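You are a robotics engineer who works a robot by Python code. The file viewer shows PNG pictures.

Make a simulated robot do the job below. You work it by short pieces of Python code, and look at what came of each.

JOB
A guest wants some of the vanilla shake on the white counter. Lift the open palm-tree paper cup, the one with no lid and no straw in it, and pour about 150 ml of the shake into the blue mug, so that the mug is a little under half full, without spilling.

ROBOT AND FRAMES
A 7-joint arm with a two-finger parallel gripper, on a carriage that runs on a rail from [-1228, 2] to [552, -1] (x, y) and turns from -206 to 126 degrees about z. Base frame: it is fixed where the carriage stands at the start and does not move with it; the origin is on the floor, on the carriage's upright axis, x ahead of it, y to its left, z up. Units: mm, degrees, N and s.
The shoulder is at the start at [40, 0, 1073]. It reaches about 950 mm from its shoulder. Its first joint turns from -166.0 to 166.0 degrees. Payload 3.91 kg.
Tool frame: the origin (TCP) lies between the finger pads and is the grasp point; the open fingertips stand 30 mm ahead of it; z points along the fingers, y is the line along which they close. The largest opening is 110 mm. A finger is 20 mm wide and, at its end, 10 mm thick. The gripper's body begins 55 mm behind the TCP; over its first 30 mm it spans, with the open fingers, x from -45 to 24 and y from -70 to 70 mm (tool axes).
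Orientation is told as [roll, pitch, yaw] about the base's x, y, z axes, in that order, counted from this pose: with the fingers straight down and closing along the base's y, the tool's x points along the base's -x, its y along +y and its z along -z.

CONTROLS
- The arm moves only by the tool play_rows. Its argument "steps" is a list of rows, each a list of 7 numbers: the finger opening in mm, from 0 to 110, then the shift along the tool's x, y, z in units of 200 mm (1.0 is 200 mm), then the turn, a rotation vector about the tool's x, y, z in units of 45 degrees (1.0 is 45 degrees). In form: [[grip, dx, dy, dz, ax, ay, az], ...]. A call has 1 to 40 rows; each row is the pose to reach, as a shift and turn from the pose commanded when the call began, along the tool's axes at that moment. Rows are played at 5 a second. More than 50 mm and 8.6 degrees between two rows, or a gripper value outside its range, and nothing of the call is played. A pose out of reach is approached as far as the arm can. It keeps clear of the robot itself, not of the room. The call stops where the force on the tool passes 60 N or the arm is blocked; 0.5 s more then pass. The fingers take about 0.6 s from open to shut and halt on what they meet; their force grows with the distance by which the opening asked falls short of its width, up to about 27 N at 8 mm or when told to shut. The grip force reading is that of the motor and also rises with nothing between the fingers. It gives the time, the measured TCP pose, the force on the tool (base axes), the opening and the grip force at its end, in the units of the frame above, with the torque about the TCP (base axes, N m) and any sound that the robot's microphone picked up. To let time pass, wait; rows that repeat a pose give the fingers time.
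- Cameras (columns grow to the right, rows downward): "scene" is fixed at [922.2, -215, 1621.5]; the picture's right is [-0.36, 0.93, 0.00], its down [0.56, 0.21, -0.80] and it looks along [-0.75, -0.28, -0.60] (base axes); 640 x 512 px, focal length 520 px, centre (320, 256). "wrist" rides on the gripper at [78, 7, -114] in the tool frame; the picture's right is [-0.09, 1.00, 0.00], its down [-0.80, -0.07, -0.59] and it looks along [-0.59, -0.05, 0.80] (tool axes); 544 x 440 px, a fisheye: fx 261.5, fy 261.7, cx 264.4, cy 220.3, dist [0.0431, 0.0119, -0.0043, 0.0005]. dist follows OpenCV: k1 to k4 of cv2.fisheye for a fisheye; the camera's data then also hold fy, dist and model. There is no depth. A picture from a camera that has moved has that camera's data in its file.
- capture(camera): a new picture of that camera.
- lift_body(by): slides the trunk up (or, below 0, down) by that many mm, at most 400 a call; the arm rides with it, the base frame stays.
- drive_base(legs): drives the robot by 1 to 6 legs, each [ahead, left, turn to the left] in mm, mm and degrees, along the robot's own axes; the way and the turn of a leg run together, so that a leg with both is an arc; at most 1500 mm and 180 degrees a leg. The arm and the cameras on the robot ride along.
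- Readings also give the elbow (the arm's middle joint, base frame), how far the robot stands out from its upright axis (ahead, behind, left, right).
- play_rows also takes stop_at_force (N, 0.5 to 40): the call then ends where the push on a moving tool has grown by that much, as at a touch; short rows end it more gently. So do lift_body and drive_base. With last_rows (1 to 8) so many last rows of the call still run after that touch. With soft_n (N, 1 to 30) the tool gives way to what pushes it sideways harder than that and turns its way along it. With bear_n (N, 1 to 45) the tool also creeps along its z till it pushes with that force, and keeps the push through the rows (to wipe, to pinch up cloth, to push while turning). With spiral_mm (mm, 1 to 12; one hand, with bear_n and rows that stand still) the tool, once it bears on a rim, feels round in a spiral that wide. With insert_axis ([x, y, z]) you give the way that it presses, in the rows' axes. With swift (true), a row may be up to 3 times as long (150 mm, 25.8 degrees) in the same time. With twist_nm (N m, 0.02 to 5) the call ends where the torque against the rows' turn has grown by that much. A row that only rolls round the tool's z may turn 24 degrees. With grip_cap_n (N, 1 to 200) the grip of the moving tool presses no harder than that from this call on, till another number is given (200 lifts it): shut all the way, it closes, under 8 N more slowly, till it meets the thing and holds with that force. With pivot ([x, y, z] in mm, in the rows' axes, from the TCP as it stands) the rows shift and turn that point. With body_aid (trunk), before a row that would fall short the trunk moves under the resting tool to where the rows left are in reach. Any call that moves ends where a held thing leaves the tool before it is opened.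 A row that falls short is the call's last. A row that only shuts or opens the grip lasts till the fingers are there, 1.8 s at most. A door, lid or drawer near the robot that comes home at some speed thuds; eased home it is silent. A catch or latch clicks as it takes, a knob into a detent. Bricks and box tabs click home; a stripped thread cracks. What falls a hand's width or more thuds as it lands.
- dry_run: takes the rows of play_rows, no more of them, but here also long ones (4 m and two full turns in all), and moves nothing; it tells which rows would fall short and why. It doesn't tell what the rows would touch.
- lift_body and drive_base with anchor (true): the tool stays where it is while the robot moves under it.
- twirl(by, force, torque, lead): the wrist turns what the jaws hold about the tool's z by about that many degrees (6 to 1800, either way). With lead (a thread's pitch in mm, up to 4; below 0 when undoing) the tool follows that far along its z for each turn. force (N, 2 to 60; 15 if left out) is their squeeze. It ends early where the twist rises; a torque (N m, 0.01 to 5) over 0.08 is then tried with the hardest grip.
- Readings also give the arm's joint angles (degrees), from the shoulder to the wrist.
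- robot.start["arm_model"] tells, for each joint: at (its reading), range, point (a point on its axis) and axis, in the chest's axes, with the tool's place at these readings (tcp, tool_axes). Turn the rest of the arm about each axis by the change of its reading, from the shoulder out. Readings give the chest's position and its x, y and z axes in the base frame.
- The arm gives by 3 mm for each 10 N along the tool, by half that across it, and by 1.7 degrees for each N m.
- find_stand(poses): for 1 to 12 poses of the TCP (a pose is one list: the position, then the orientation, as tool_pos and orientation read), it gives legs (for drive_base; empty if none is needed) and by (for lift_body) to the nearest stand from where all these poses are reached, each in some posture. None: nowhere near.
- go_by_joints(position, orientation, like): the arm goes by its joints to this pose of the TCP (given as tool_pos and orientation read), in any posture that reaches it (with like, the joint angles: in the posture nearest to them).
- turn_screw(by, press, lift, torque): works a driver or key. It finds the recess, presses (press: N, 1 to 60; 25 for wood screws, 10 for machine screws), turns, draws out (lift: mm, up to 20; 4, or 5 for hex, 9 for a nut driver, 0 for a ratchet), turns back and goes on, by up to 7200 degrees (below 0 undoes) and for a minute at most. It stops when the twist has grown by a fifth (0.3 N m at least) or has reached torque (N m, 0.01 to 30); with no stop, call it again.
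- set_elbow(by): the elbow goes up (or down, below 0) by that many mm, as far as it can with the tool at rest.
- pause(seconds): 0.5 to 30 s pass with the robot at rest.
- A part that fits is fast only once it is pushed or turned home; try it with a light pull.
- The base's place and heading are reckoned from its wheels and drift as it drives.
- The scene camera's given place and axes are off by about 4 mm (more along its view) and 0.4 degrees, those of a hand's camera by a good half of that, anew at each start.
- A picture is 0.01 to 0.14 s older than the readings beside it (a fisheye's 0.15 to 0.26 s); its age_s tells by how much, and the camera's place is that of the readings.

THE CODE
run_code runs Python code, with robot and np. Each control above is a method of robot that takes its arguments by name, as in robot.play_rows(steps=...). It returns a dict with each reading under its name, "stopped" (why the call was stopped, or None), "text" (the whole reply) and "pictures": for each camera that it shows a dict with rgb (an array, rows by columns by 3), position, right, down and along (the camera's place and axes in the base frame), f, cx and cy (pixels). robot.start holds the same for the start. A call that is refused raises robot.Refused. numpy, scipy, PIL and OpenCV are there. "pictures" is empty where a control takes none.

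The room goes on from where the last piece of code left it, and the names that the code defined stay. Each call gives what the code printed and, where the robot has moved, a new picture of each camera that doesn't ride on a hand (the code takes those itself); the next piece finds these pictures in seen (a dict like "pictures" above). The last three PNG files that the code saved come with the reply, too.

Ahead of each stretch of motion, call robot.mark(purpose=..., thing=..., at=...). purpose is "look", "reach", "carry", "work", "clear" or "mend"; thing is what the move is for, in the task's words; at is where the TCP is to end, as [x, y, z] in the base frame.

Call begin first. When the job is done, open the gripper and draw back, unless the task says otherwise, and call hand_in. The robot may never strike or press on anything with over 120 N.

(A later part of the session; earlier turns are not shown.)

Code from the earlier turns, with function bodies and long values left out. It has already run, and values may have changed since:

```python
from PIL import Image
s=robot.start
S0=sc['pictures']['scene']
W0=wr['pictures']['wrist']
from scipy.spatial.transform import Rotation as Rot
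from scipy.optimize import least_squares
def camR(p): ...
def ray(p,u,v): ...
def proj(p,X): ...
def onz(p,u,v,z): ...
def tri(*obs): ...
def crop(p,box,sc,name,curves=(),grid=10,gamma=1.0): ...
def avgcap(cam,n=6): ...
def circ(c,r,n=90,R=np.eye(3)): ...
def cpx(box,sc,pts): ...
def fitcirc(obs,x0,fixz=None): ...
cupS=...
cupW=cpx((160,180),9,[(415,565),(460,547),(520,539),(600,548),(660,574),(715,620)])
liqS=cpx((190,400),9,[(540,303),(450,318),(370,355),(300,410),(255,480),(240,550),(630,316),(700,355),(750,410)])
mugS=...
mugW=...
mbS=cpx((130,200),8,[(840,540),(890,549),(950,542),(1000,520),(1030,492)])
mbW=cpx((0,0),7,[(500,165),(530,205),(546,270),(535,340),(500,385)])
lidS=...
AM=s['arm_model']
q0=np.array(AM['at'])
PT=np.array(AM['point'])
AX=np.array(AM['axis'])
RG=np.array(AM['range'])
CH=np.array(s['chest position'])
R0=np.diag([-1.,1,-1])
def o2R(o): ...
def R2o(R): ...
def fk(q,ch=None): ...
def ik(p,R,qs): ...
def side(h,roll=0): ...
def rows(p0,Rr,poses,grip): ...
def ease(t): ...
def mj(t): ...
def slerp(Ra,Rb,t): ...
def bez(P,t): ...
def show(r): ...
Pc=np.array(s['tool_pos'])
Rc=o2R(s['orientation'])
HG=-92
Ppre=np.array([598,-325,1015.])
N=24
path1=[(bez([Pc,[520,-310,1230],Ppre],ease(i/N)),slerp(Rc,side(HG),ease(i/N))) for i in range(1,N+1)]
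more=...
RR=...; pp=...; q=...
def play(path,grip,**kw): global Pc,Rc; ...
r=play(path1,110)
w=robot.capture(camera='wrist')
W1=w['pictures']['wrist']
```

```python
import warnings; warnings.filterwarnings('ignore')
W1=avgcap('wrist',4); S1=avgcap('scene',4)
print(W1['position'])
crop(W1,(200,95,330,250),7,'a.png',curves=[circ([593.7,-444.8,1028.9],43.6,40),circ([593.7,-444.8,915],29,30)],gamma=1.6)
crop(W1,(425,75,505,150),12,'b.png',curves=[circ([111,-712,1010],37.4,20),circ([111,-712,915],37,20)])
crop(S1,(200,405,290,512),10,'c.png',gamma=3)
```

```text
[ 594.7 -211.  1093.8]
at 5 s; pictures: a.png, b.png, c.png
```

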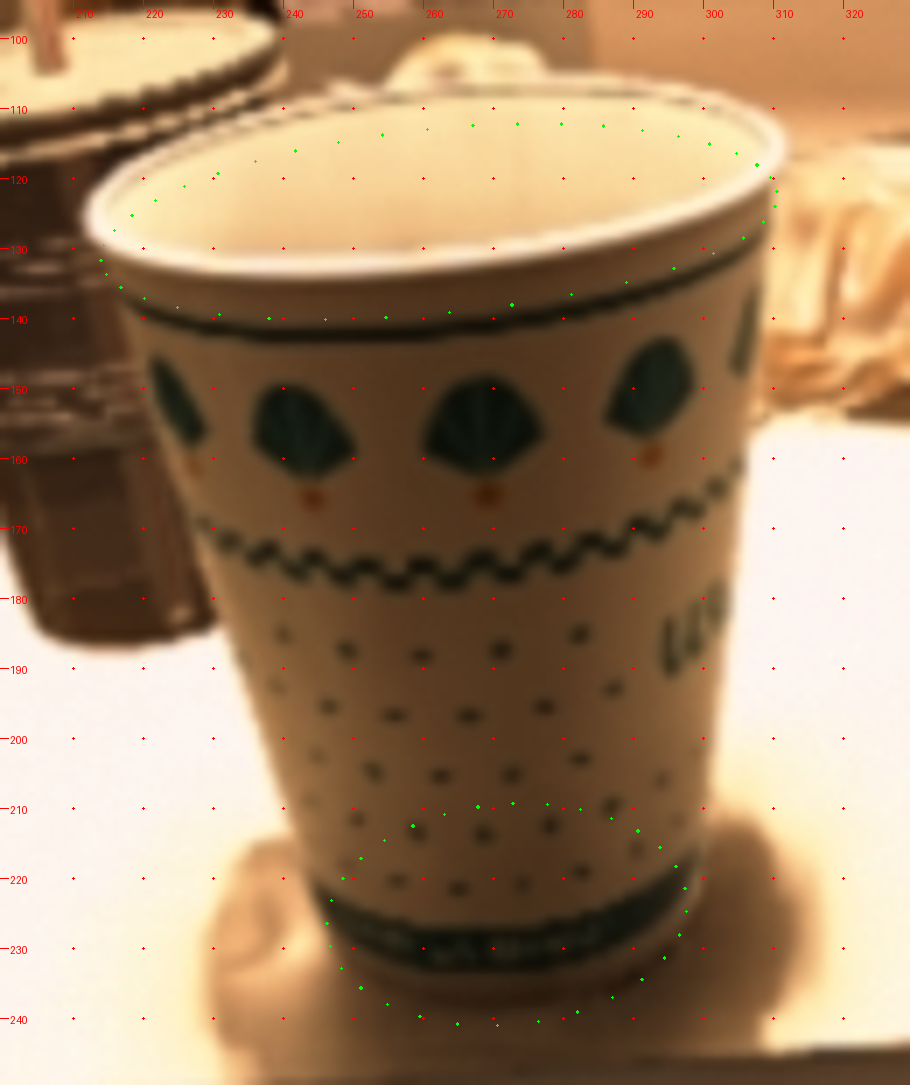

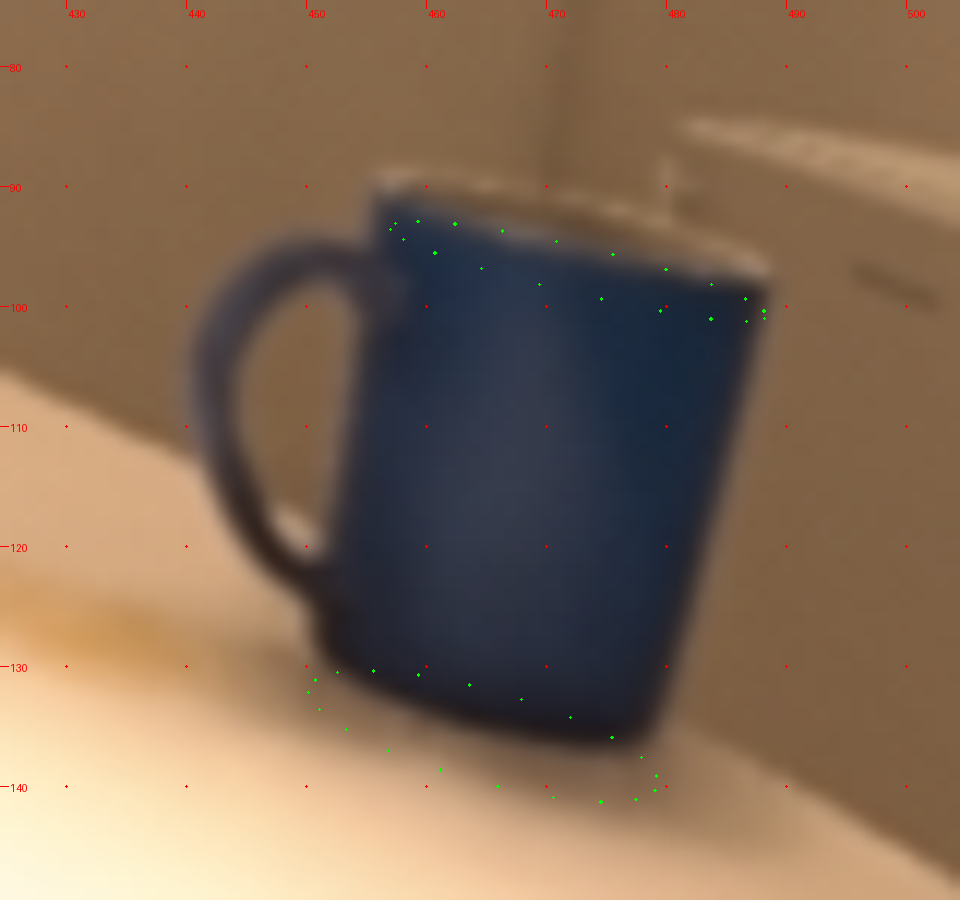

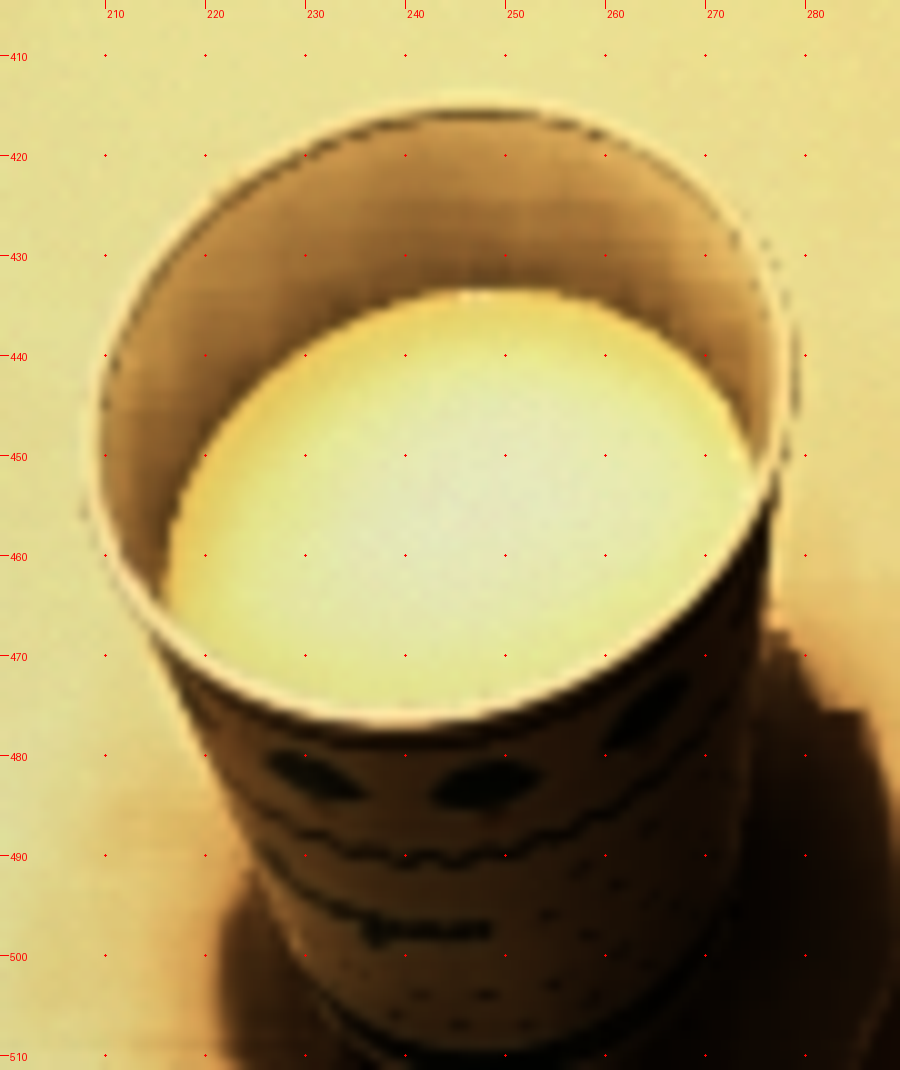

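```python
T0=(np.array(s['tool_pos']),o2R(s['orientation'])); T1=(np.array(r['tool_pos']),o2R(r['orientation']))
tips=np.array([[x,y,30] for y in(-65,-55,55,65) for x in(-10,10)],float)
def tw(T,X): return T[0]+np.array(X)@T[1].T
print(T0[1].T@(W0['position']-T0[0]),T1[1].T@(W1['position']-T1[0]))
print((T0[1].T@camR(W0)).round(4),(T1[1].T@camR(W1)).round(4))
crop(W1,(140,150,400,260),5,'a.png',curves=[tw(T1,tips)])
crop(S0,(340,130,480,210),9,'b.png',curves=[tw(T0,tips)],gamma=.6)
crop(S1,(315,420,425,500),10,'c.png',curves=[tw(T1,tips)],gamma=.7)
```

```text
[  78.6    6.8 -115.7] [  77.46539303    6.99989377 -113.68418699]
[[-0.0889 -0.7998 -0.5937]
 [ 0.996  -0.0707 -0.0539]
 [ 0.0012 -0.5961  0.8029]] [[-0.0882 -0.8008 -0.5924]
 [ 0.9961 -0.0717 -0.0514]
 [-0.0014 -0.5946  0.804 ]]
at 5 s; pictures: a.png, b.png, c.png
```

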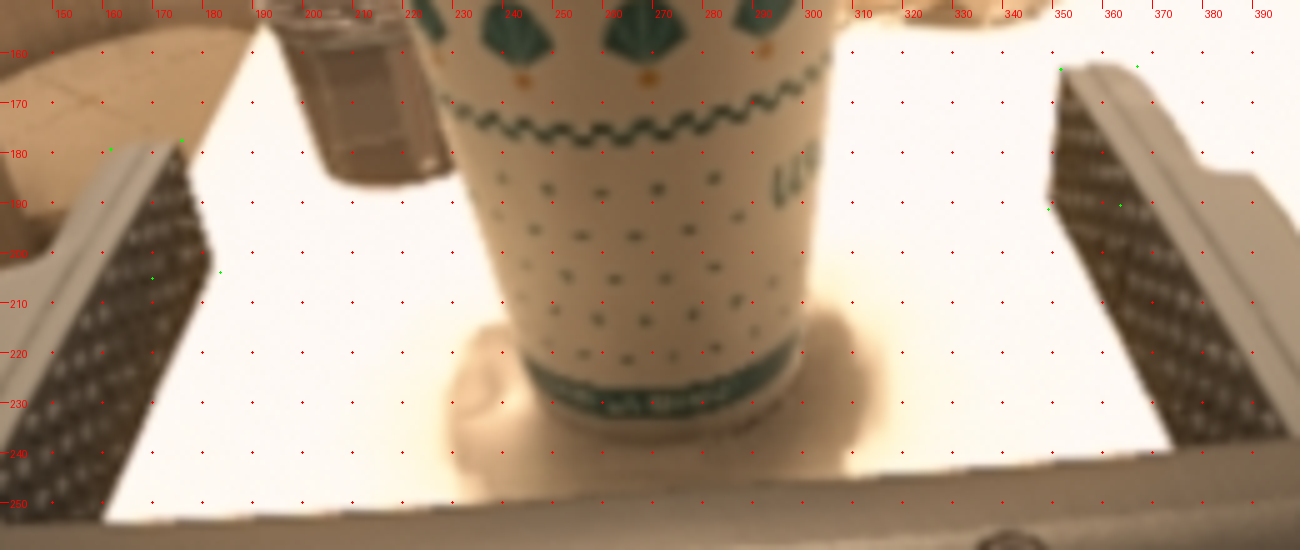

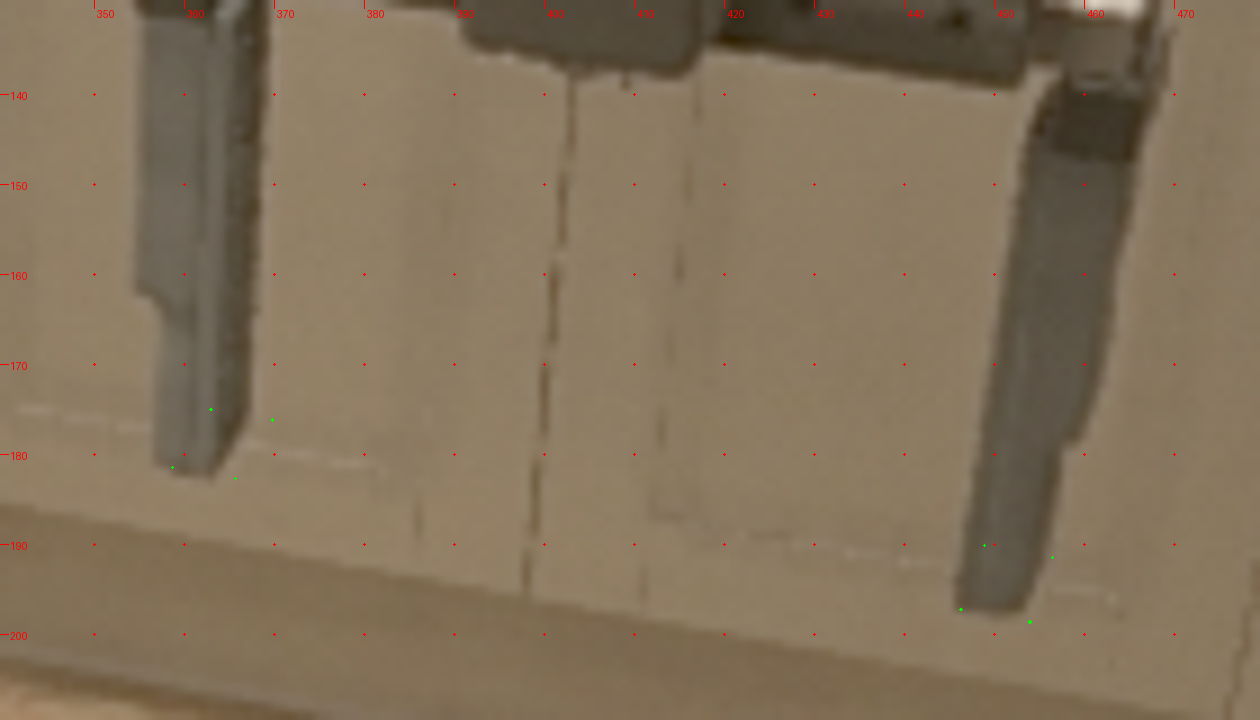

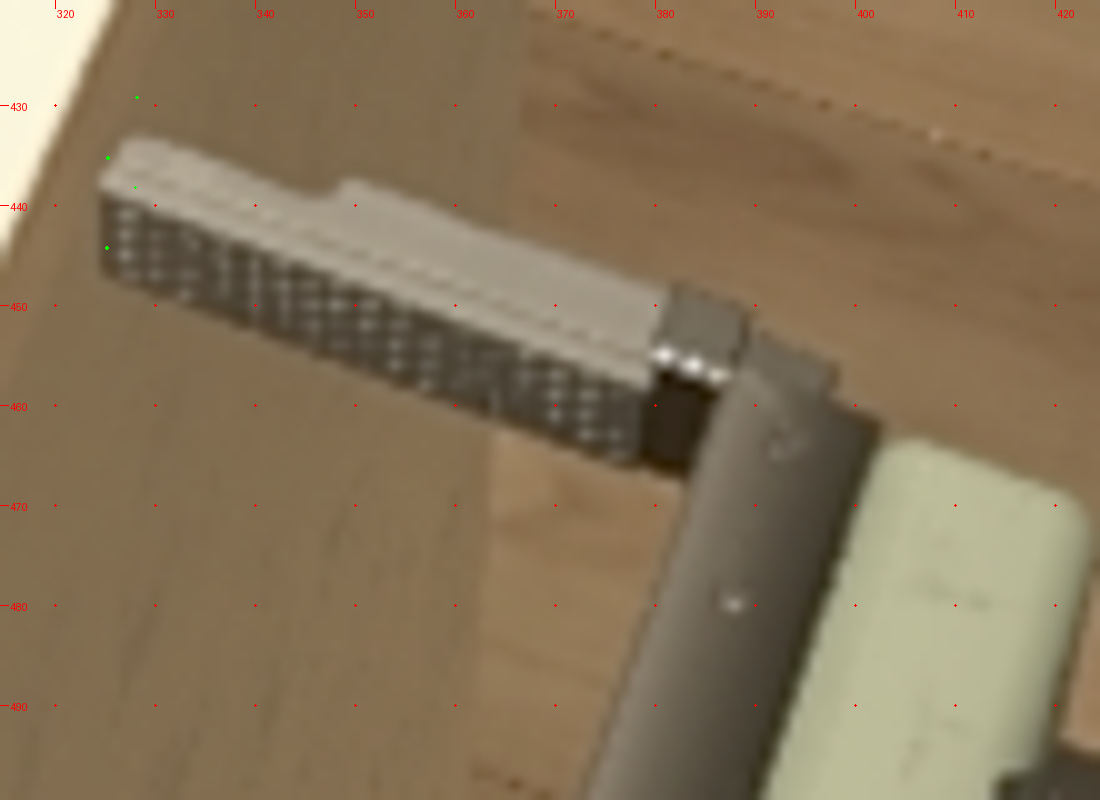

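```python
cupW1=cpx((200,95),7,[(93,215),(130,248),(200,262),(300,266),(400,262),(500,251),(600,232),(700,201),(760,170),(779,143),(750,112),(680,88),(600,80),(500,83),(300,112),(200,143),(130,177)])
cupS1=cpx((200,405),10,[(470,103),(330,133),(220,205),(140,305),(93,430),(112,560),(190,657),(300,712),(400,724),(520,700),(640,635),(735,530),(785,400),(755,270),(680,175),(580,120)])
liqS1=cpx((200,405),10,[(165,560),(185,470),(250,385),(330,327),(420,296),(500,287),(590,298),(670,340),(725,400),(752,460)])
baseW1=cpx((200,95),7,[(345,965),(400,995),(480,1004),(560,995),(640,960),(690,905)])
silW1=cpx((200,95),7,[(122,300),(215,600),(255,715),(295,830),(768,260),(750,440),(728,600),(712,760)])
mugW1=cpx((425,75),12,[(378,182),(480,183),(600,207),(700,236),(768,270),(700,272),(600,255),(500,229),(430,206)])
mbW1=cpx((425,75),12,[(330,670),(400,705),(500,733),(600,745),(645,738)])
def adj(p,d,dw=None):
    R=camR(p); q=dict(p); pos=np.array(p['position'])+R@d[:3]; R=R@Rot.from_rotvec(np.radians(d[3:6])).as_matrix()
    if dw is not None: pos=pos+dw[:3]; R=Rot.from_rotvec(np.radians(dw[3:6])).as_matrix()@R
    q.update(position=pos,right=R[:,0],down=R[:,1],along=R[:,2]); return q
def cdist(p,C,pts):
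    uv=proj(p,C); a=uv;b=np.roll(uv,-1,0);e=b-a;out=[]
    for w in np.array(pts):
        t=np.clip(((w-a)*e).sum(1)/(e*e).sum(1),0,1);d=w-(a+e*t[:,None]);n=np.hypot(*d.T);i=n.argmin()
        out.append(n[i]*np.sign(e[i,0]*d[i,1]-e[i,1]*d[i,0]))
    return np.array(out)
def sil(p,pts,c,z0,r0,z1,r1):
    out=[]
    for u,v in pts:
        o,d=ray(p,u,v); t=np.linspace(40,900,3000); X=o+t[:,None]*d
        out.append((np.hypot(X[:,0]-c[0],X[:,1]-c[1])-(r0+(r1-r0)*(X[:,2]-z0)/(z1-z0))).min())
    return np.array(out)
f25=lambda x,y:(x/2.5-.5,y/2.5-.5)
feat=[dict(S=(170.2,271.3),W0=(36.3,101.6),W1=f25(1015,287),dz=3),dict(S=(84,297),W0=(26.8,160.5),W1=f25(864,264),dz=3),dict(S=(150.7,238.5),W1=f25(1031,264),dz=3),dict(S=(34.3,229.6),W1=f25(901,224),dz=0),dict(S=(213,277),W0=(65,80),dz=0)]
def unpack(x):
    return dict(S=adj(S0,x[0:6]),W0=adj(W0,x[6:12],x[12:18]),W1=adj(W1,x[6:12],x[18:24]))
def res(x,verbose=False):
    c=unpack(x); zt,cx,cy,cz,cr,rb,rt,mx,my,mz,mr,mrb,lz,lr=x[24:38]; o={}
    o['prior']=x[:24]/np.r_[3,3,5,.3,.3,.3,1.7,1.7,2.5,.2,.2,.2,[1,1,1,.15,.15,.15]*2]
    C=circ([cx,cy,cz],cr);o['cS']=cdist(c['S'],C,cupS1)/.6;o['cW1']=cdist(c['W1'],C,cupW1)/.6;o['cW0']=cdist(c['W0'],C,cupW)/2
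    o['base']=cdist(c['W1'],circ([cx,cy,zt],rb),baseW1)/1.2
    o['sil']=sil(c['W1'],silW1,(cx,cy),zt,rb,cz,rt)/.6
    C=circ([mx,my,mz],mr);o['mS']=cdist(c['S'],C,mugS)/.7;o['mW0']=cdist(c['W0'],C,mugW)/.7;o['mW1']=cdist(c['W1'],C,mugW1)/.7
    C=circ([mx,my,zt+1],mrb);o['mb']=np.r_[cdist(c['S'],C,mbS),cdist(c['W0'],C,mbW),cdist(c['W1'],C,mbW1)]/1.
    o['liq']=cdist(c['S'],circ([cx,cy,lz],lr),liqS1)/.6
    fr=[]
    for i,f in enumerate(feat):
        X=np.r_[x[38+2*i:40+2*i],zt+f['dz']]
        for k in c:
            if k in f: fr+=list(proj(c[k],X)[0]-f[k])
    o['feat']=np.array(fr)/.8
    o['tipS']=np.r_[(proj(c['S'],tw(T1,[[10,55,30],[-10,55,30]]))-[[324.3,437.7],[324.5,446.8]]).ravel(),(proj(c['S'],tw(T0,[[-10,-55,30],[-10,55,30]]))-[[363.3,182.6],[445.4,197.3]]).ravel()]/1.2
    o['tipW']=(proj(c['W1'],tw(T1,[[10,-55,30],[-10,-55,30],[10,55,30],[-10,55,30]]))-[[175.5,178],[182.7,202.5],[351.8,163],[349,190]]).ravel()/1.5
    if verbose:
        for k in o: print(k,o[k].round(1))
    return np.concatenate(list(o.values()))
x0=np.r_[np.zeros(24),918,594,-444,1034,44,28,43,111,-712,1014,37,36,1000,39,213,-833,344,-954,120,-950,170,-1250,192,-739]
B=least_squares(res,x0,diff_step=None,x_scale='jac'); res(B.x,True)
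sd=np.sqrt(np.diag(np.linalg.inv(B.jac.T@B.jac)))
print(B.x[:24].round(2))
for n,v,e in zip('zt,cx,cy,cz,cr,rb,rt,mx,my,mz,mr,mrb,lz,lr'.split(','),B.x[24:38],sd[24:38]): print(n,round(v,1),round(e,1))
```

```text
prior [ 1.2 -0.3  0.9  0.1 -0.5  0.6 -0.   0.2 -0.  -0.8  0.3  1.5  0.3  0.1
  0.1 -0.1 -0.4  0.2  0.1 -0.   0.2  0.2 -1.  -0.9]
cS [ 1.1  0.8 -0.4 -1.2 -0.1  0.5  0.5  0.7  0.6 -0.1 -0.5 -0.5  0.6 -0.5
 -0.2  0.6]
cW1 [ 0.1  0.1 -0.1 -0.2 -0.1 -0.1 -0.4 -0.9 -0.6  0.4  0.2  0.8  0.5 -0.3
 -1.  -1.4 -1.5]
cW0 [0.4 0.3 0.1 0.1 0.1 0.1]
base [ 0.9  0.8  0.2  0.1 -0.2 -0.3]
sil [-0.4  0.5  0.  -0.4  0.3  0.3 -0.8 -0.3]
mS [-0.1 -0.3 -0.6 -0.1  0.1 -0.   0.1 -0.  -0.   0.2  0.2  0.1]
mW0 [ 0.3 -0.3 -0.8 -0.3  0.5  0.5  0.2 -0.6 -0.7 -0.3 -0.1  0.2]
mW1 [ 0.9  0.1  0.   0.   0.6  0.2  0.3  0.  -0.2]
mb [-0.5 -0.2 -0.   0.1  0.2  0.4 -0.1 -0.2  0.3  0.1  0.2  0.2 -0.1 -0.3
 -0.5]
liq [-0.6  0.6  0.2  0.1 -0.4 -0.3  0.2  0.2  0.1  0. ]
feat [-0.5  0.4  0.1 -0.5  0.1  0.7 -0.  -0.5  0.3  0.5  0.2  0.2 -0.3  0.2
  0.4  0.1 -0.  -0.1 -0.1  0.4  0.9  0.5 -1.   0.5]
tipS [ 0.2 -0.1  0.  -0.1  1.   0.5  0.2  0.2]
tipW [-0.  -0.4  0.5  0.8 -0.5 -0.8 -0.2 -0.2]
[ 3.55 -0.99  4.34  0.04 -0.16  0.18 -0.06  0.3  -0.1  -0.16  0.06  0.31
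  0.27  0.1   0.11 -0.02 -0.06  0.02  0.12 -0.04  0.2   0.03 -0.14 -0.14]
zt 920.3 1.4
cx 592.7 0.5
cy -443.2 1.0
cz 1034.7 0.6
cr 43.4 0.2
rb 30.1 0.5
rt 43.4 0.5
mx 112.8 2.0
my -707.5 2.2
mz 1014.0 1.3
mr 37.1 0.4
mrb 36.5 1.2
lz 1002.1 1.6
lr 38.9 0.6
at 5 s; pictures: none, as the robot has not moved
```

```python
dS,dW=B.x[:6].copy(),B.x[6:12].copy()
CUP=np.array([592.7,-443.2]);ZT=920.3
PG=np.array([CUP[0],CUP[1],977.])
zax=side(HG)[:,2]
N=12
r=play([(bez([Pc,PG-zax*60,PG],ease(i/N)),side(HG)) for i in range(1,N+1)],110); show(r)
t0=robot.pause(seconds=1.5); print(t0['text'])
W2=avgcap('wrist',3); T2=(np.array(t0['tool_pos']),o2R(t0['orientation']))
crop(adj(W2,dW),(110,20,420,280),4,'a.png',curves=[circ([*CUP,1034.7],43.4,40),circ([*CUP,1002],38.9,40)],grid=20)
```

```text
{'stopped': None, 'time': 7.8, 'tool_pos': [591.9, -443.7, 978.2], 'orientation': [88.0, 89.8, 175.8], 'contact_force': [-0.2, 0.1, -0.1], 'moment': [0.01, -0.01, -0.01], 'opening': 109.9, 'grasp_force': 0.0, 'joint angles': [30.0, 60.8, 10.9, 79.9, -113.2, 82.7, -40.3], 'elbow': [349.6, -167.7, 1226.6], "joints allow a turn about the tool's z of": [240.0, -130.0], 'trunk travel left (down, up)': [-518.0, 72.0], 'robot x, y, heading': [0.2, 0.4, -0.1], 'chest position': [-1.2, -0.4, 1074.0]}
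time: 9.3
tool_pos: [591.7, -443.5, 978.2]
orientation: [87.9, 89.7, 175.7]
contact_force: [0.0, -0.3, -0.5]
mean force: [-0.04, -0.21, -0.19]
moment: [-0.01, 0.0, 0.05]
opening: 109.9
grasp_force: 0.0
joint angles: [30.0, 60.8, 10.9, 79.9, -113.2, 82.7, -40.3]
elbow: [347.3, -167.4, 1227.6]
trunk travel left (down, up): [-518.0, 72.0]
robot x, y, heading: [0.2, 0.4, -0.1]
stands out: [763.0, 1438.0, 220.0, 476.0]
chest position: [-1.2, -0.4, 1074.0]
chest axes: [[1.0, 0.0, 0.0], [0.0, 1.0, 0.0], [0.0, 0.0, 1.0]]
at 9 s; pictures: scene, a.png
```

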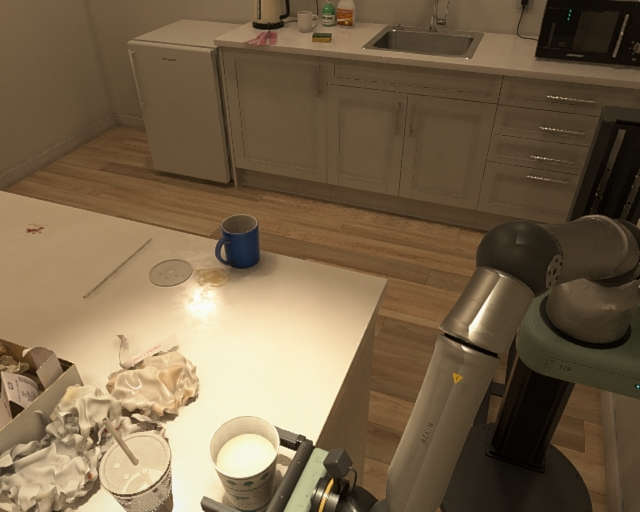

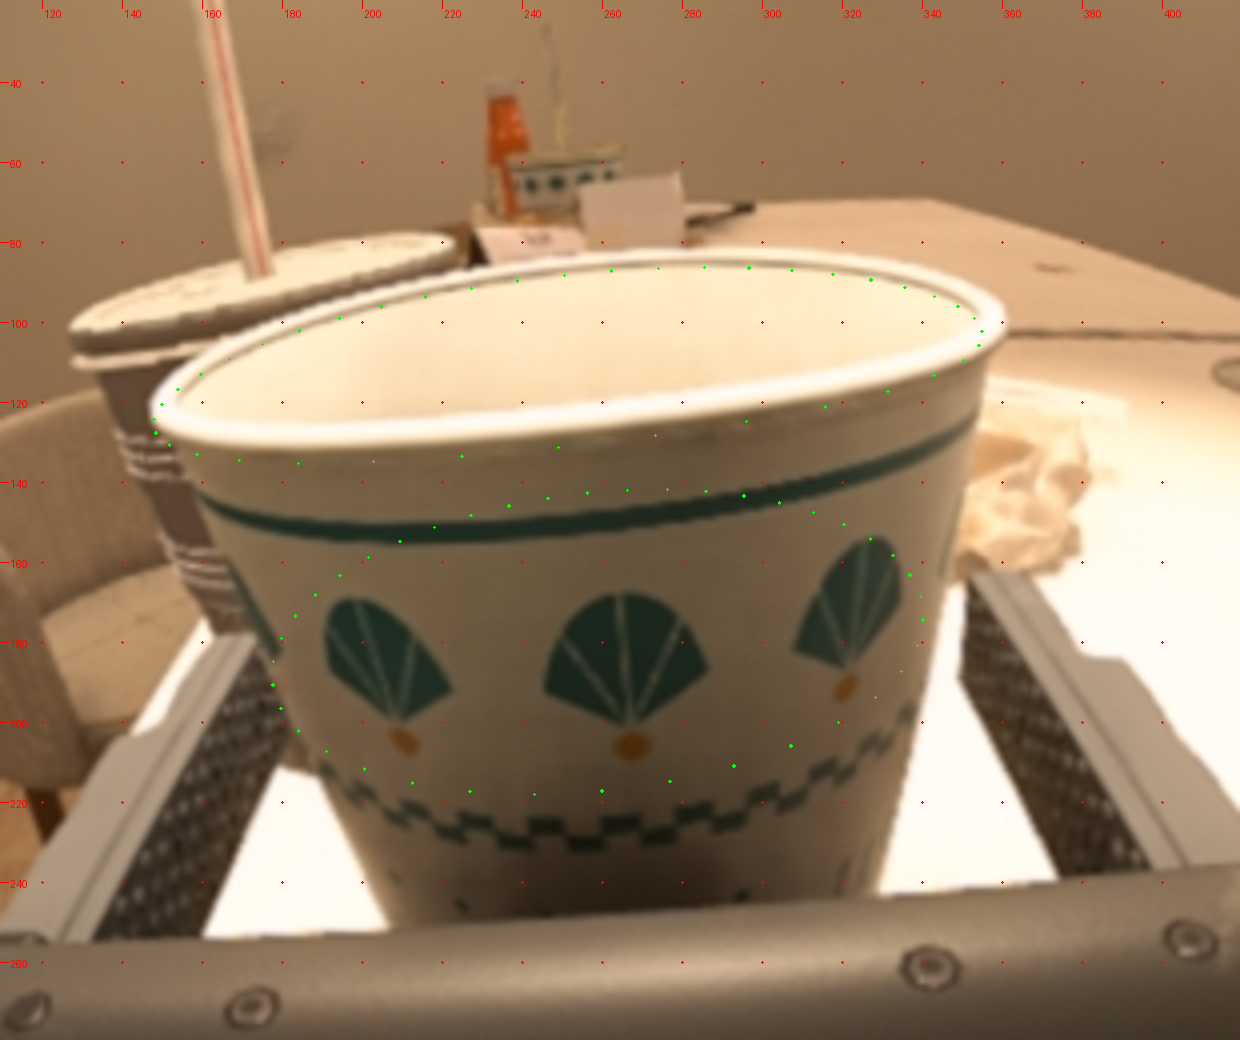

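```python
r=play([(PG,side(HG))],0,grip_cap_n=10); print(r['text'])
W3=avgcap('wrist',3); T3=(np.array(r['tool_pos']),o2R(r['orientation']))
crop(adj(W3,dW),(110,20,420,280),4,'a.png',curves=[circ([*CUP,1036.2],43.4,40)],grid=20)
```

```text
time: 12.4
tool_pos: [591.9, -444.0, 978.2]
orientation: [-124.6, 89.9, -37.0]
contact_force: [0.6, -1.0, 0.0]
mean force: [-0.06, 0.18, -0.2]
moment: [0.0, 0.02, 0.03]
opening: 75.2
grasp_force: 7.9
joint angles: [30.0, 60.8, 10.8, 79.9, -113.2, 82.7, -40.1]
elbow: [347.7, -170.5, 1228.1]
joints allow a turn about the tool's z of: [240.0, -130.0]
trunk travel left (down, up): [-518.0, 72.0]
robot x, y, heading: [0.2, 0.4, -0.1]
stands out: [763.0, 1438.0, 220.0, 476.0]
chest position: [-1.1, -0.4, 1074.0]
chest axes: [[1.0, 0.0, -0.0001], [0.0, 1.0, 0.0], [0.0001, 0.0, 1.0]]
at 12 s; pictures: scene, a.png
```

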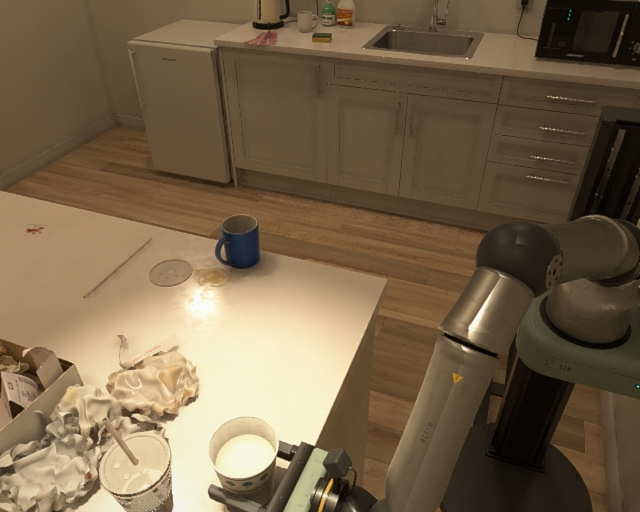

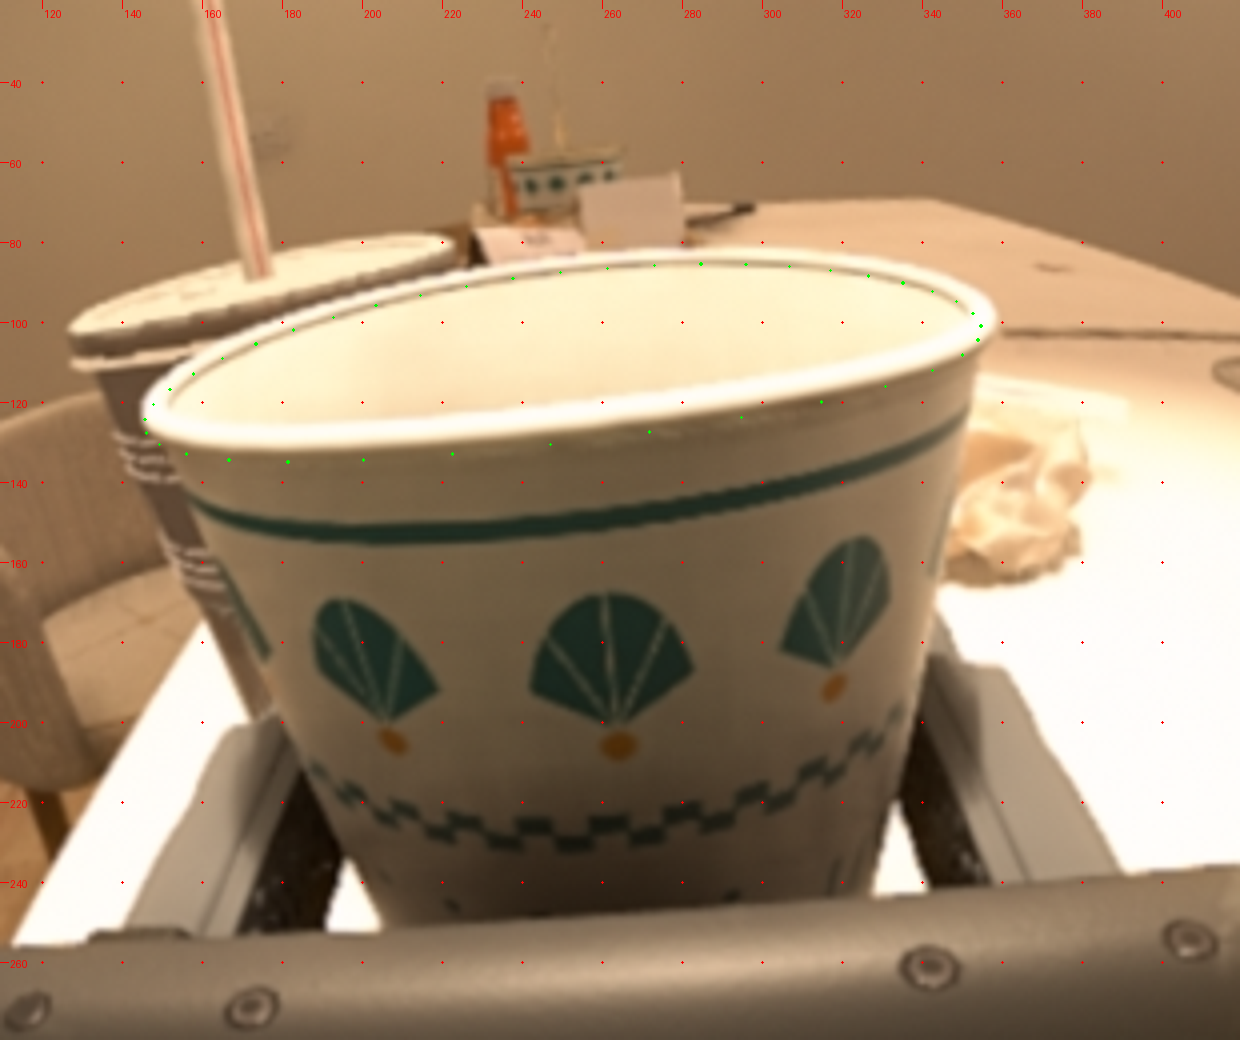

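```python
MUG=np.array([112.8,-707.5,1014.]);HP=-120
U=-side(HP)[:,1]
PP=np.r_[MUG[:2]-100*U[:2],1050]
robot.mark(purpose='carry',thing='open palm-tree paper cup',at=[round(float(v)) for v in PP])
N=8
r=play([(PG+np.array([0,0,35])*ease(i/N),side(HG)) for i in range(1,N+1)],0); show(r)
t1=robot.pause(seconds=3); print(t1['mean force'],t1['opening'],t1['grasp_force'],t1['moment'])
W4=avgcap('wrist',3); S4=avgcap('scene',3); T4=(np.array(t1['tool_pos']),o2R(t1['orientation']))
crop(adj(W4,dW),(110,20,420,280),4,'a.png',grid=20)
# volume model
zz=np.arange(4.25,116,.5); rr=29.6+(43-29.6)*zz/116
def vol_tilt(th,head=0):
    t=np.radians(th); # liquid where height <= lip height+head ; height = z cos - s sin
    s0=(zz*np.cos(t)-(116*np.cos(t)-43*np.sin(t)+head))/max(np.sin(t),1e-6); a=np.clip(s0/rr,-1,1)
    return float((rr**2*(np.arccos(a)-a*np.sqrt(1-a*a))).sum()*.5/1000)
def vol_lvl(h): return float(np.interp(h,zz+.25,np.cumsum(np.pi*rr**2*.5)/1000))
V0=vol_lvl(1002.1-920.3); print(V0,vol_lvl(116))
for th in range(36,76,2): print(th,round(V0-vol_tilt(th)),round(V0-vol_tilt(th,2)),round(V0-vol_tilt(th,4)))
```

```text
{'stopped': None, 'time': 14.5, 'tool_pos': [591.6, -445.1, 1012.1], 'orientation': [16.8, 89.8, 104.6], 'contact_force': [-0.3, -0.3, -3.2], 'moment': [0.0, 0.03, -0.01], 'opening': 75.2, 'grasp_force': 7.9, 'joint angles': [30.6, 57.0, 11.8, 81.0, -112.6, 82.1, -43.0], 'elbow': [338.0, -167.7, 1251.7], "joints allow a turn about the tool's z of": [240.0, -130.0], 'trunk travel left (down, up)': [-518.0, 72.0], 'robot x, y, heading': [0.2, 0.4, -0.1], 'chest position': [-1.2, -0.7, 1073.6]}
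[-0.08, 0.04, -2.52] 75.2 8.1 [-0.02, 0.01, -0.02]
293.501897575417 474.4688382076539
36 -20 -32 -44
38 -10 -22 -34
40 1 -11 -24
42 13 0 -13
44 25 12 -1
46 37 24 11
48 50 37 23
50 64 50 36
52 79 65 50
54 94 80 65
56 111 96 81
58 128 113 98
60 146 131 115
62 164 149 134
64 181 167 152
66 198 184 169
68 214 200 186
70 228 216 202
72 242 230 217
74 255 244 232
at 18 s; pictures: scene, a.png
```

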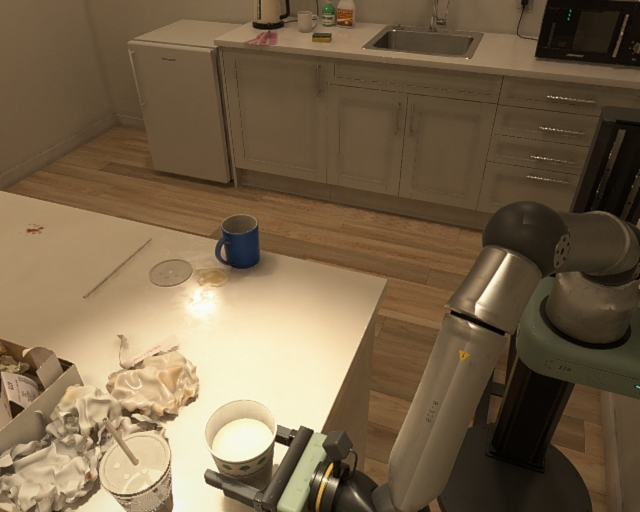

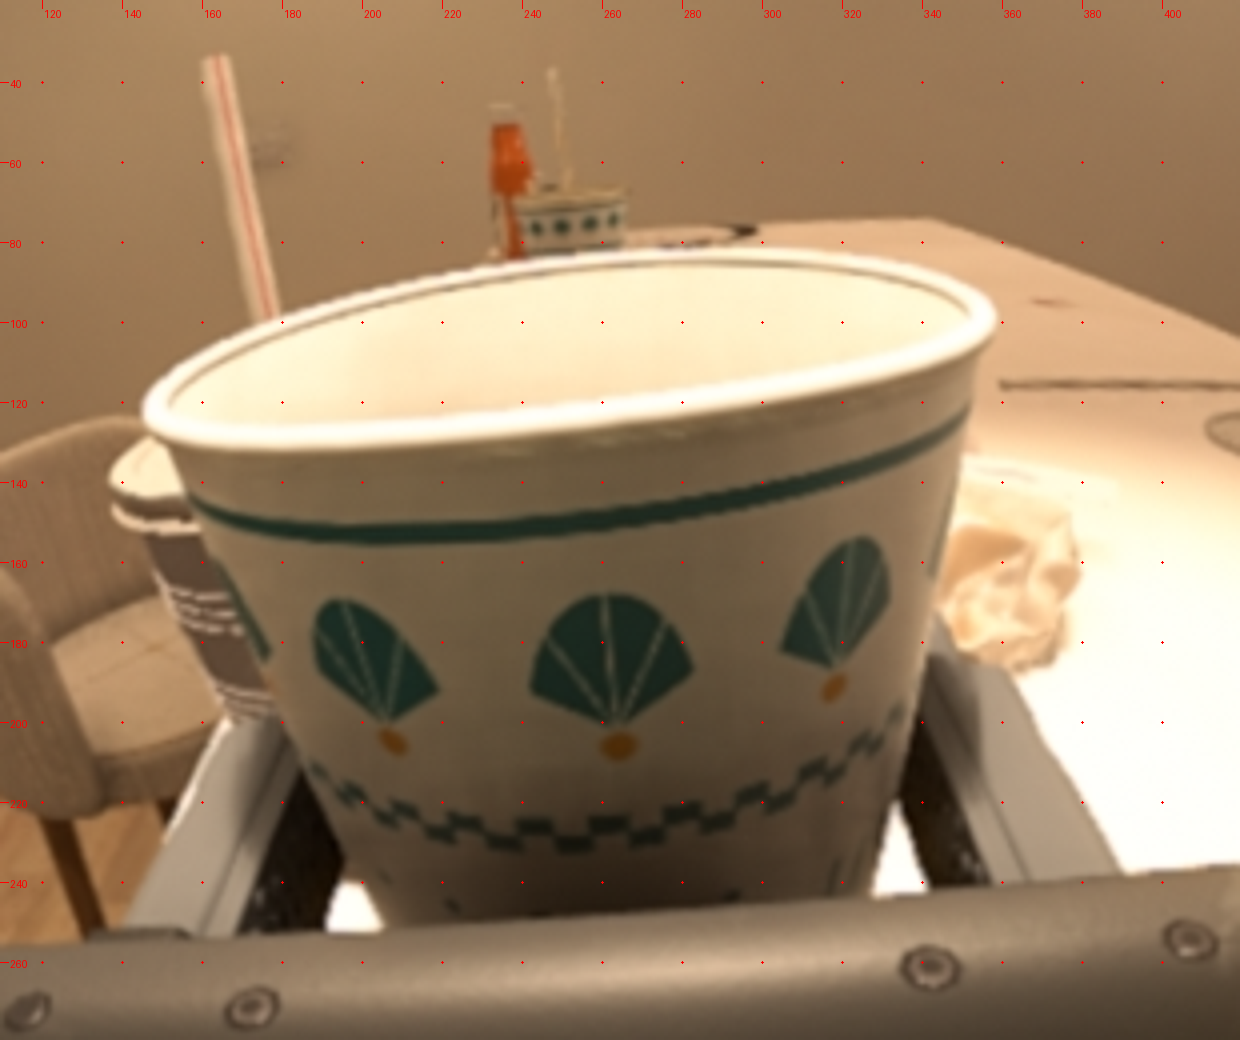

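```python
N=30
P0=Pc.copy()
path=[(bez([P0,[520,-460,1070],[170,-550,1075],PP],ease(i/N)),side(HG+(HP-HG)*ease(i/N))) for i in range(1,N+1)]
print('min dist to mug axis',min(np.hypot(*(p[:2]-MUG[:2])) for p,_ in path))
d=robot.dry_run(steps=rows(Pc,Rc,path,0))['text']; print(d)
if 'every row' in d:
    r=play(path,0); show(r)
    for i in range(2):
        t2=robot.pause(seconds=1.5); print(t2['mean force'],t2['contact_force'])
    W5=avgcap('wrist',3); S5=avgcap('scene',4); T5=(np.array(t2['tool_pos']),o2R(t2['orientation']))
    crop(adj(W5,dW),(0,40,400,340),3,'a.png',curves=[circ(MUG,37.1,40)],grid=20)
    crop(adj(S5,dS),(200,130,340,280),7,'b.png')
```

```text
min dist to mug axis 89.78152230773466
every row is in reach
{'stopped': None, 'time': 24.0, 'tool_pos': [25.6, -658.2, 1050.1], 'orientation': [39.8, 89.8, 99.7], 'contact_force': [0.3, 0.3, -2.7], 'moment': [-0.02, 0.03, -0.02], 'opening': 75.2, 'grasp_force': 7.7, 'joint angles': [71.9, 40.4, -9.7, 109.4, -133.5, 63.4, -17.1], 'elbow': [117.8, -265.0, 1338.5], "joints allow a turn about the tool's z of": [230.0, -240.0], 'trunk travel left (down, up)': [-518.0, 72.0], 'robot x, y, heading': [0.2, 0.4, -0.1], 'chest position': [-1.2, -0.6, 1073.7]}
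[-0.12, -0.02, -2.48] [-0.2, -0.5, -1.4]
[-0.07, 0.11, -2.58] [-0.9, -0.4, -2.6]
at 27 s; pictures: scene, a.png, b.png
```

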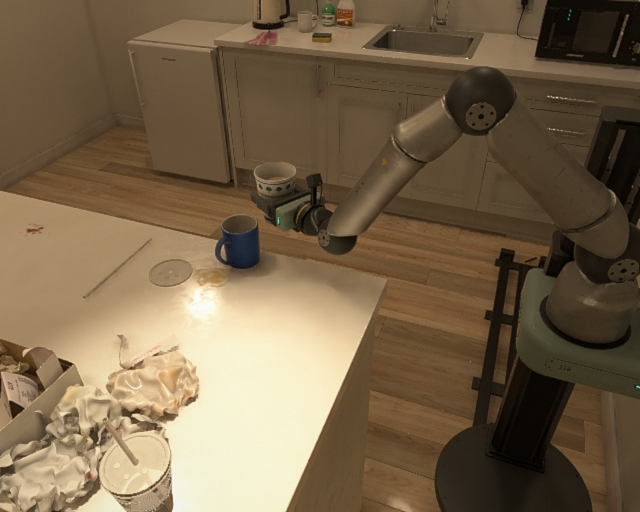

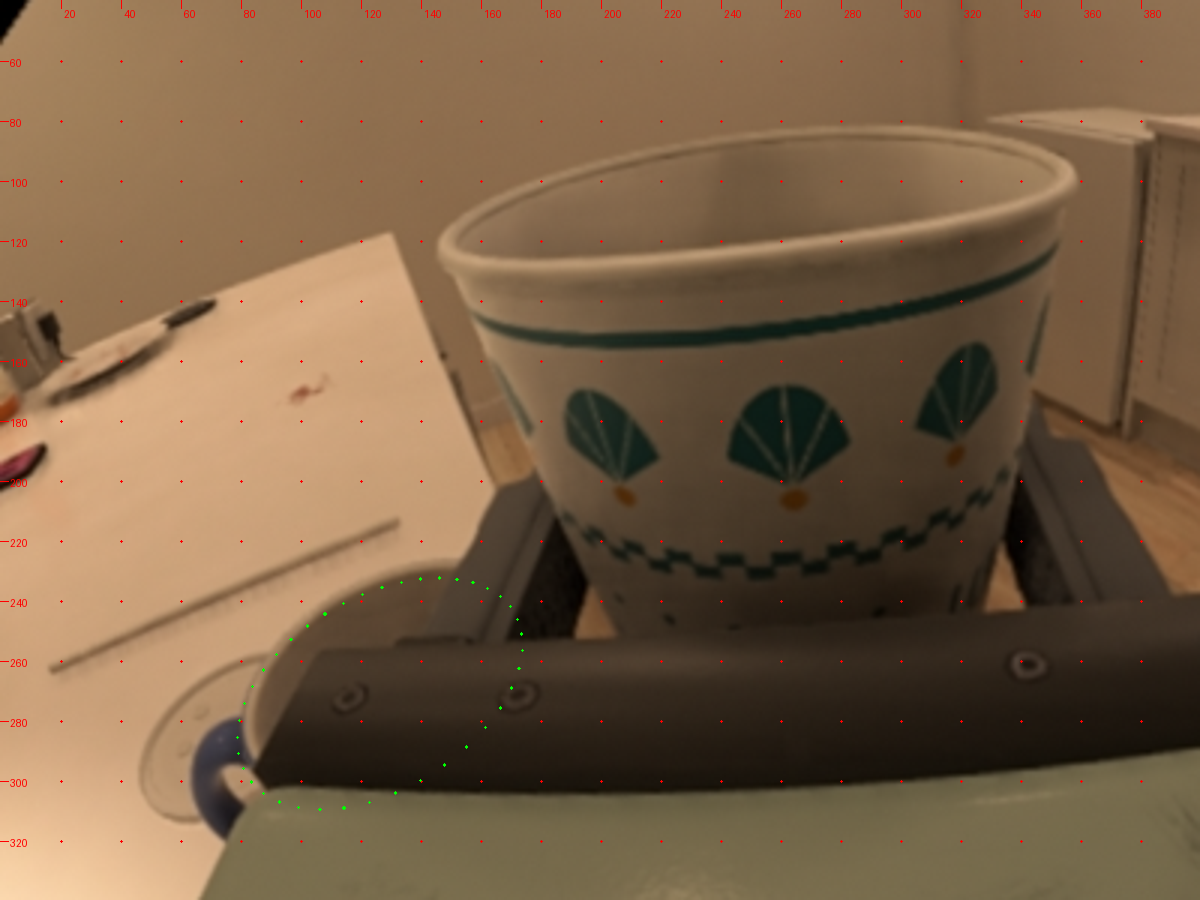

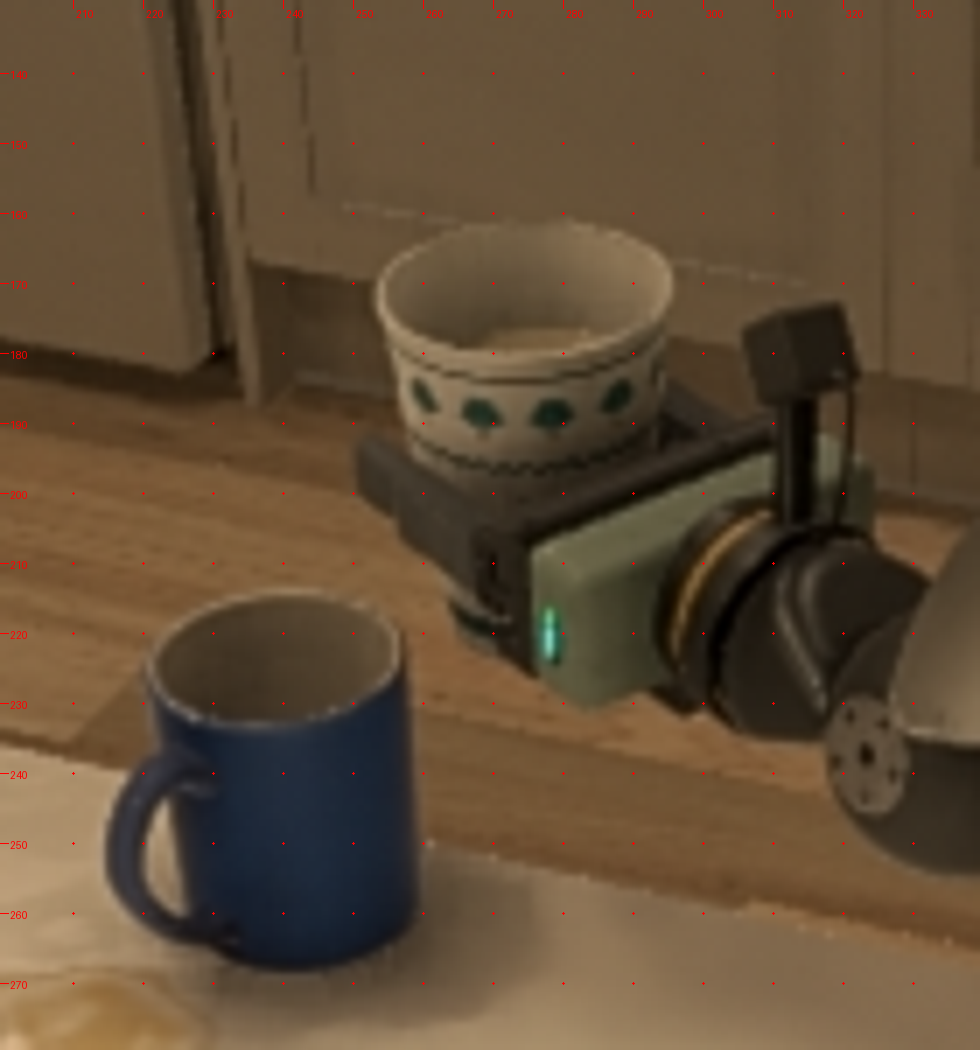

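```python
mugW5=cpx((0,40),3,[(455,566),(420,568),(380,578),(340,596),(300,627),(268,665),(250,705),(247,735)])
def rs(x):
    C=circ(x[:3],x[3]); return np.r_[cdist(adj(S0,dS),C,mugS),cdist(adj(W0,dW),C,mugW)*.5,cdist(adj(W1,dW),C,mugW1)*.5,cdist(adj(W5,dW),C,mugW5)]
m=least_squares(rs,np.r_[MUG,37]); print(m.x.round(1),m.fun.round(1))
# wrist camera in tool frame
def camtool(ps):
    pos=np.mean([T[1].T@(np.array(p['position'])-T[0]) for p,T in ps],0); R=Rot.from_matrix([T[1].T@camR(p) for p,T in ps]).mean().as_matrix()
    q=dict(ps[0][0]); q.update(position=pos,right=R[:,0],down=R[:,1],along=R[:,2]); return q
WT=adj(camtool([(W1,T1),(W2,T2),(W3,T3),(W4,T4),(W5,T5)]),dW); print(WT['position'])
for u,v in [(351.8,163),(366,165),(379,182.5),(390,184.5),(399,195),(175.5,178),(150,200)]:
    o,d=ray(WT,u,v); print((u,v),(o+d*(10-o[0])/d[0]).round(1))
rimT=cpx((110,20),4,[(153,410),(190,430),(260,436),(400,428),(550,414),(700,394),(850,369),(940,346),(985,320),(950,290),(880,268),(780,255),(680,253),(560,262),(440,281),(320,313),(220,357)])
Ry=np.array([[0,0,1],[0,1,0],[-1,0,0.]])
f=least_squares(lambda x:cdist(WT,circ(x,43.4,180,Ry),rimT),[58,0,0]); print('rim in tool',f.x.round(1),f.fun.round(1))
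```

```text
[ 110.  -710.3 1013.7   38. ] [-1.  -1.3 -1.6 -1.   0.1  0.4  0.7  0.7  0.6  0.4 -0.3 -0.7 -0.3 -0.8
 -1.  -0.8 -0.4 -0.1  0.1  0.2  0.3  0.3  0.3  0.1  0.5  0.3  0.3  0.2
  0.1 -0.3 -0.2 -0.3 -0.3  0.6  0.7  0.9  1.1  0.4 -0.1 -0.5 -0.6]
[  78.25064302    6.99045267 -114.38277889]
(351.8, 163) [10.  55.5 30. ]
(366, 165) [10.  63.6 26.3]
(379, 182.5) [10.  63.4  4. ]
(390, 184.5) [10.  68.9  1.3]
(399, 195) [10.  69.3 -9.6]
(175.5, 178) [ 10.  -55.6  30.1]
(150, 200) [ 10.  -64.2   5.4]
rim in tool [58.7 -0.5  0.8] [ 0.8  0.4  0.1 -0.8 -0.9 -1.2 -0.8 -0.   1.5 -1.4 -0.8 -0.2  0.1 -0.
 -0.1 -0.6 -1.9]
at 27 s; pictures: none, as the robot has not moved
```

```python
MUG=np.array([111.,-709.2,1015.])
LIP=np.array([59.,-43.5,0.5])
pts=[circ([x,0,0],30+13.6*(x+58)/116.5,48,Ry) for x in np.linspace(-58,57,40)]+[circ([58.7,0,0],45,60,Ry)]
g=lambda a,b,c:np.stack(np.meshgrid(a,b,c),-1).reshape(-1,3)
pts+= [g(np.linspace(-10,10,9),[-52,-45],np.linspace(-55,3,20)),g(np.linspace(-10,10,9),[-47.6],np.linspace(3,30,10)),g(np.linspace(-45,24,15),np.linspace(-75,75,30),[-55])]
pts=np.vstack(pts)
def pose(th,d,h):
    R=side(HP,-th); return MUG-U*d+np.array([0,0,h])-R@LIP,R
def clear(p,R):
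    X=p+pts@R.T; dr=np.maximum(np.hypot(*(X[:,:2]-MUG[:2]).T)-39.5,0); dz=np.maximum(X[:,2]-MUG[2],0); return np.hypot(dr,dz).min(),X[:,2].min()
for th in (20,30,36,40,45,50,55,62):
    print(th,{d:next(h for h in range(5,120) if clear(*pose(th,d,h))[0]>6) for d in (12,15,18,21,24,27)})
```

```text
20 {12: 74, 15: 74, 18: 74, 21: 74, 24: 74, 27: 73}
30 {12: 71, 15: 70, 18: 67, 21: 61, 24: 56, 27: 51}
36 {12: 63, 15: 59, 18: 55, 21: 51, 24: 26, 27: 23}
40 {12: 56, 15: 52, 18: 49, 21: 26, 24: 23, 27: 21}
45 {12: 48, 15: 46, 18: 25, 21: 23, 24: 20, 27: 18}
50 {12: 42, 15: 24, 18: 22, 21: 20, 24: 18, 27: 16}
55 {12: 22, 15: 21, 18: 19, 21: 17, 24: 16, 27: 14}
62 {12: 18, 15: 17, 18: 16, 21: 14, 24: 13, 27: 12}
at 27 s; pictures: none, as the robot has not moved
```

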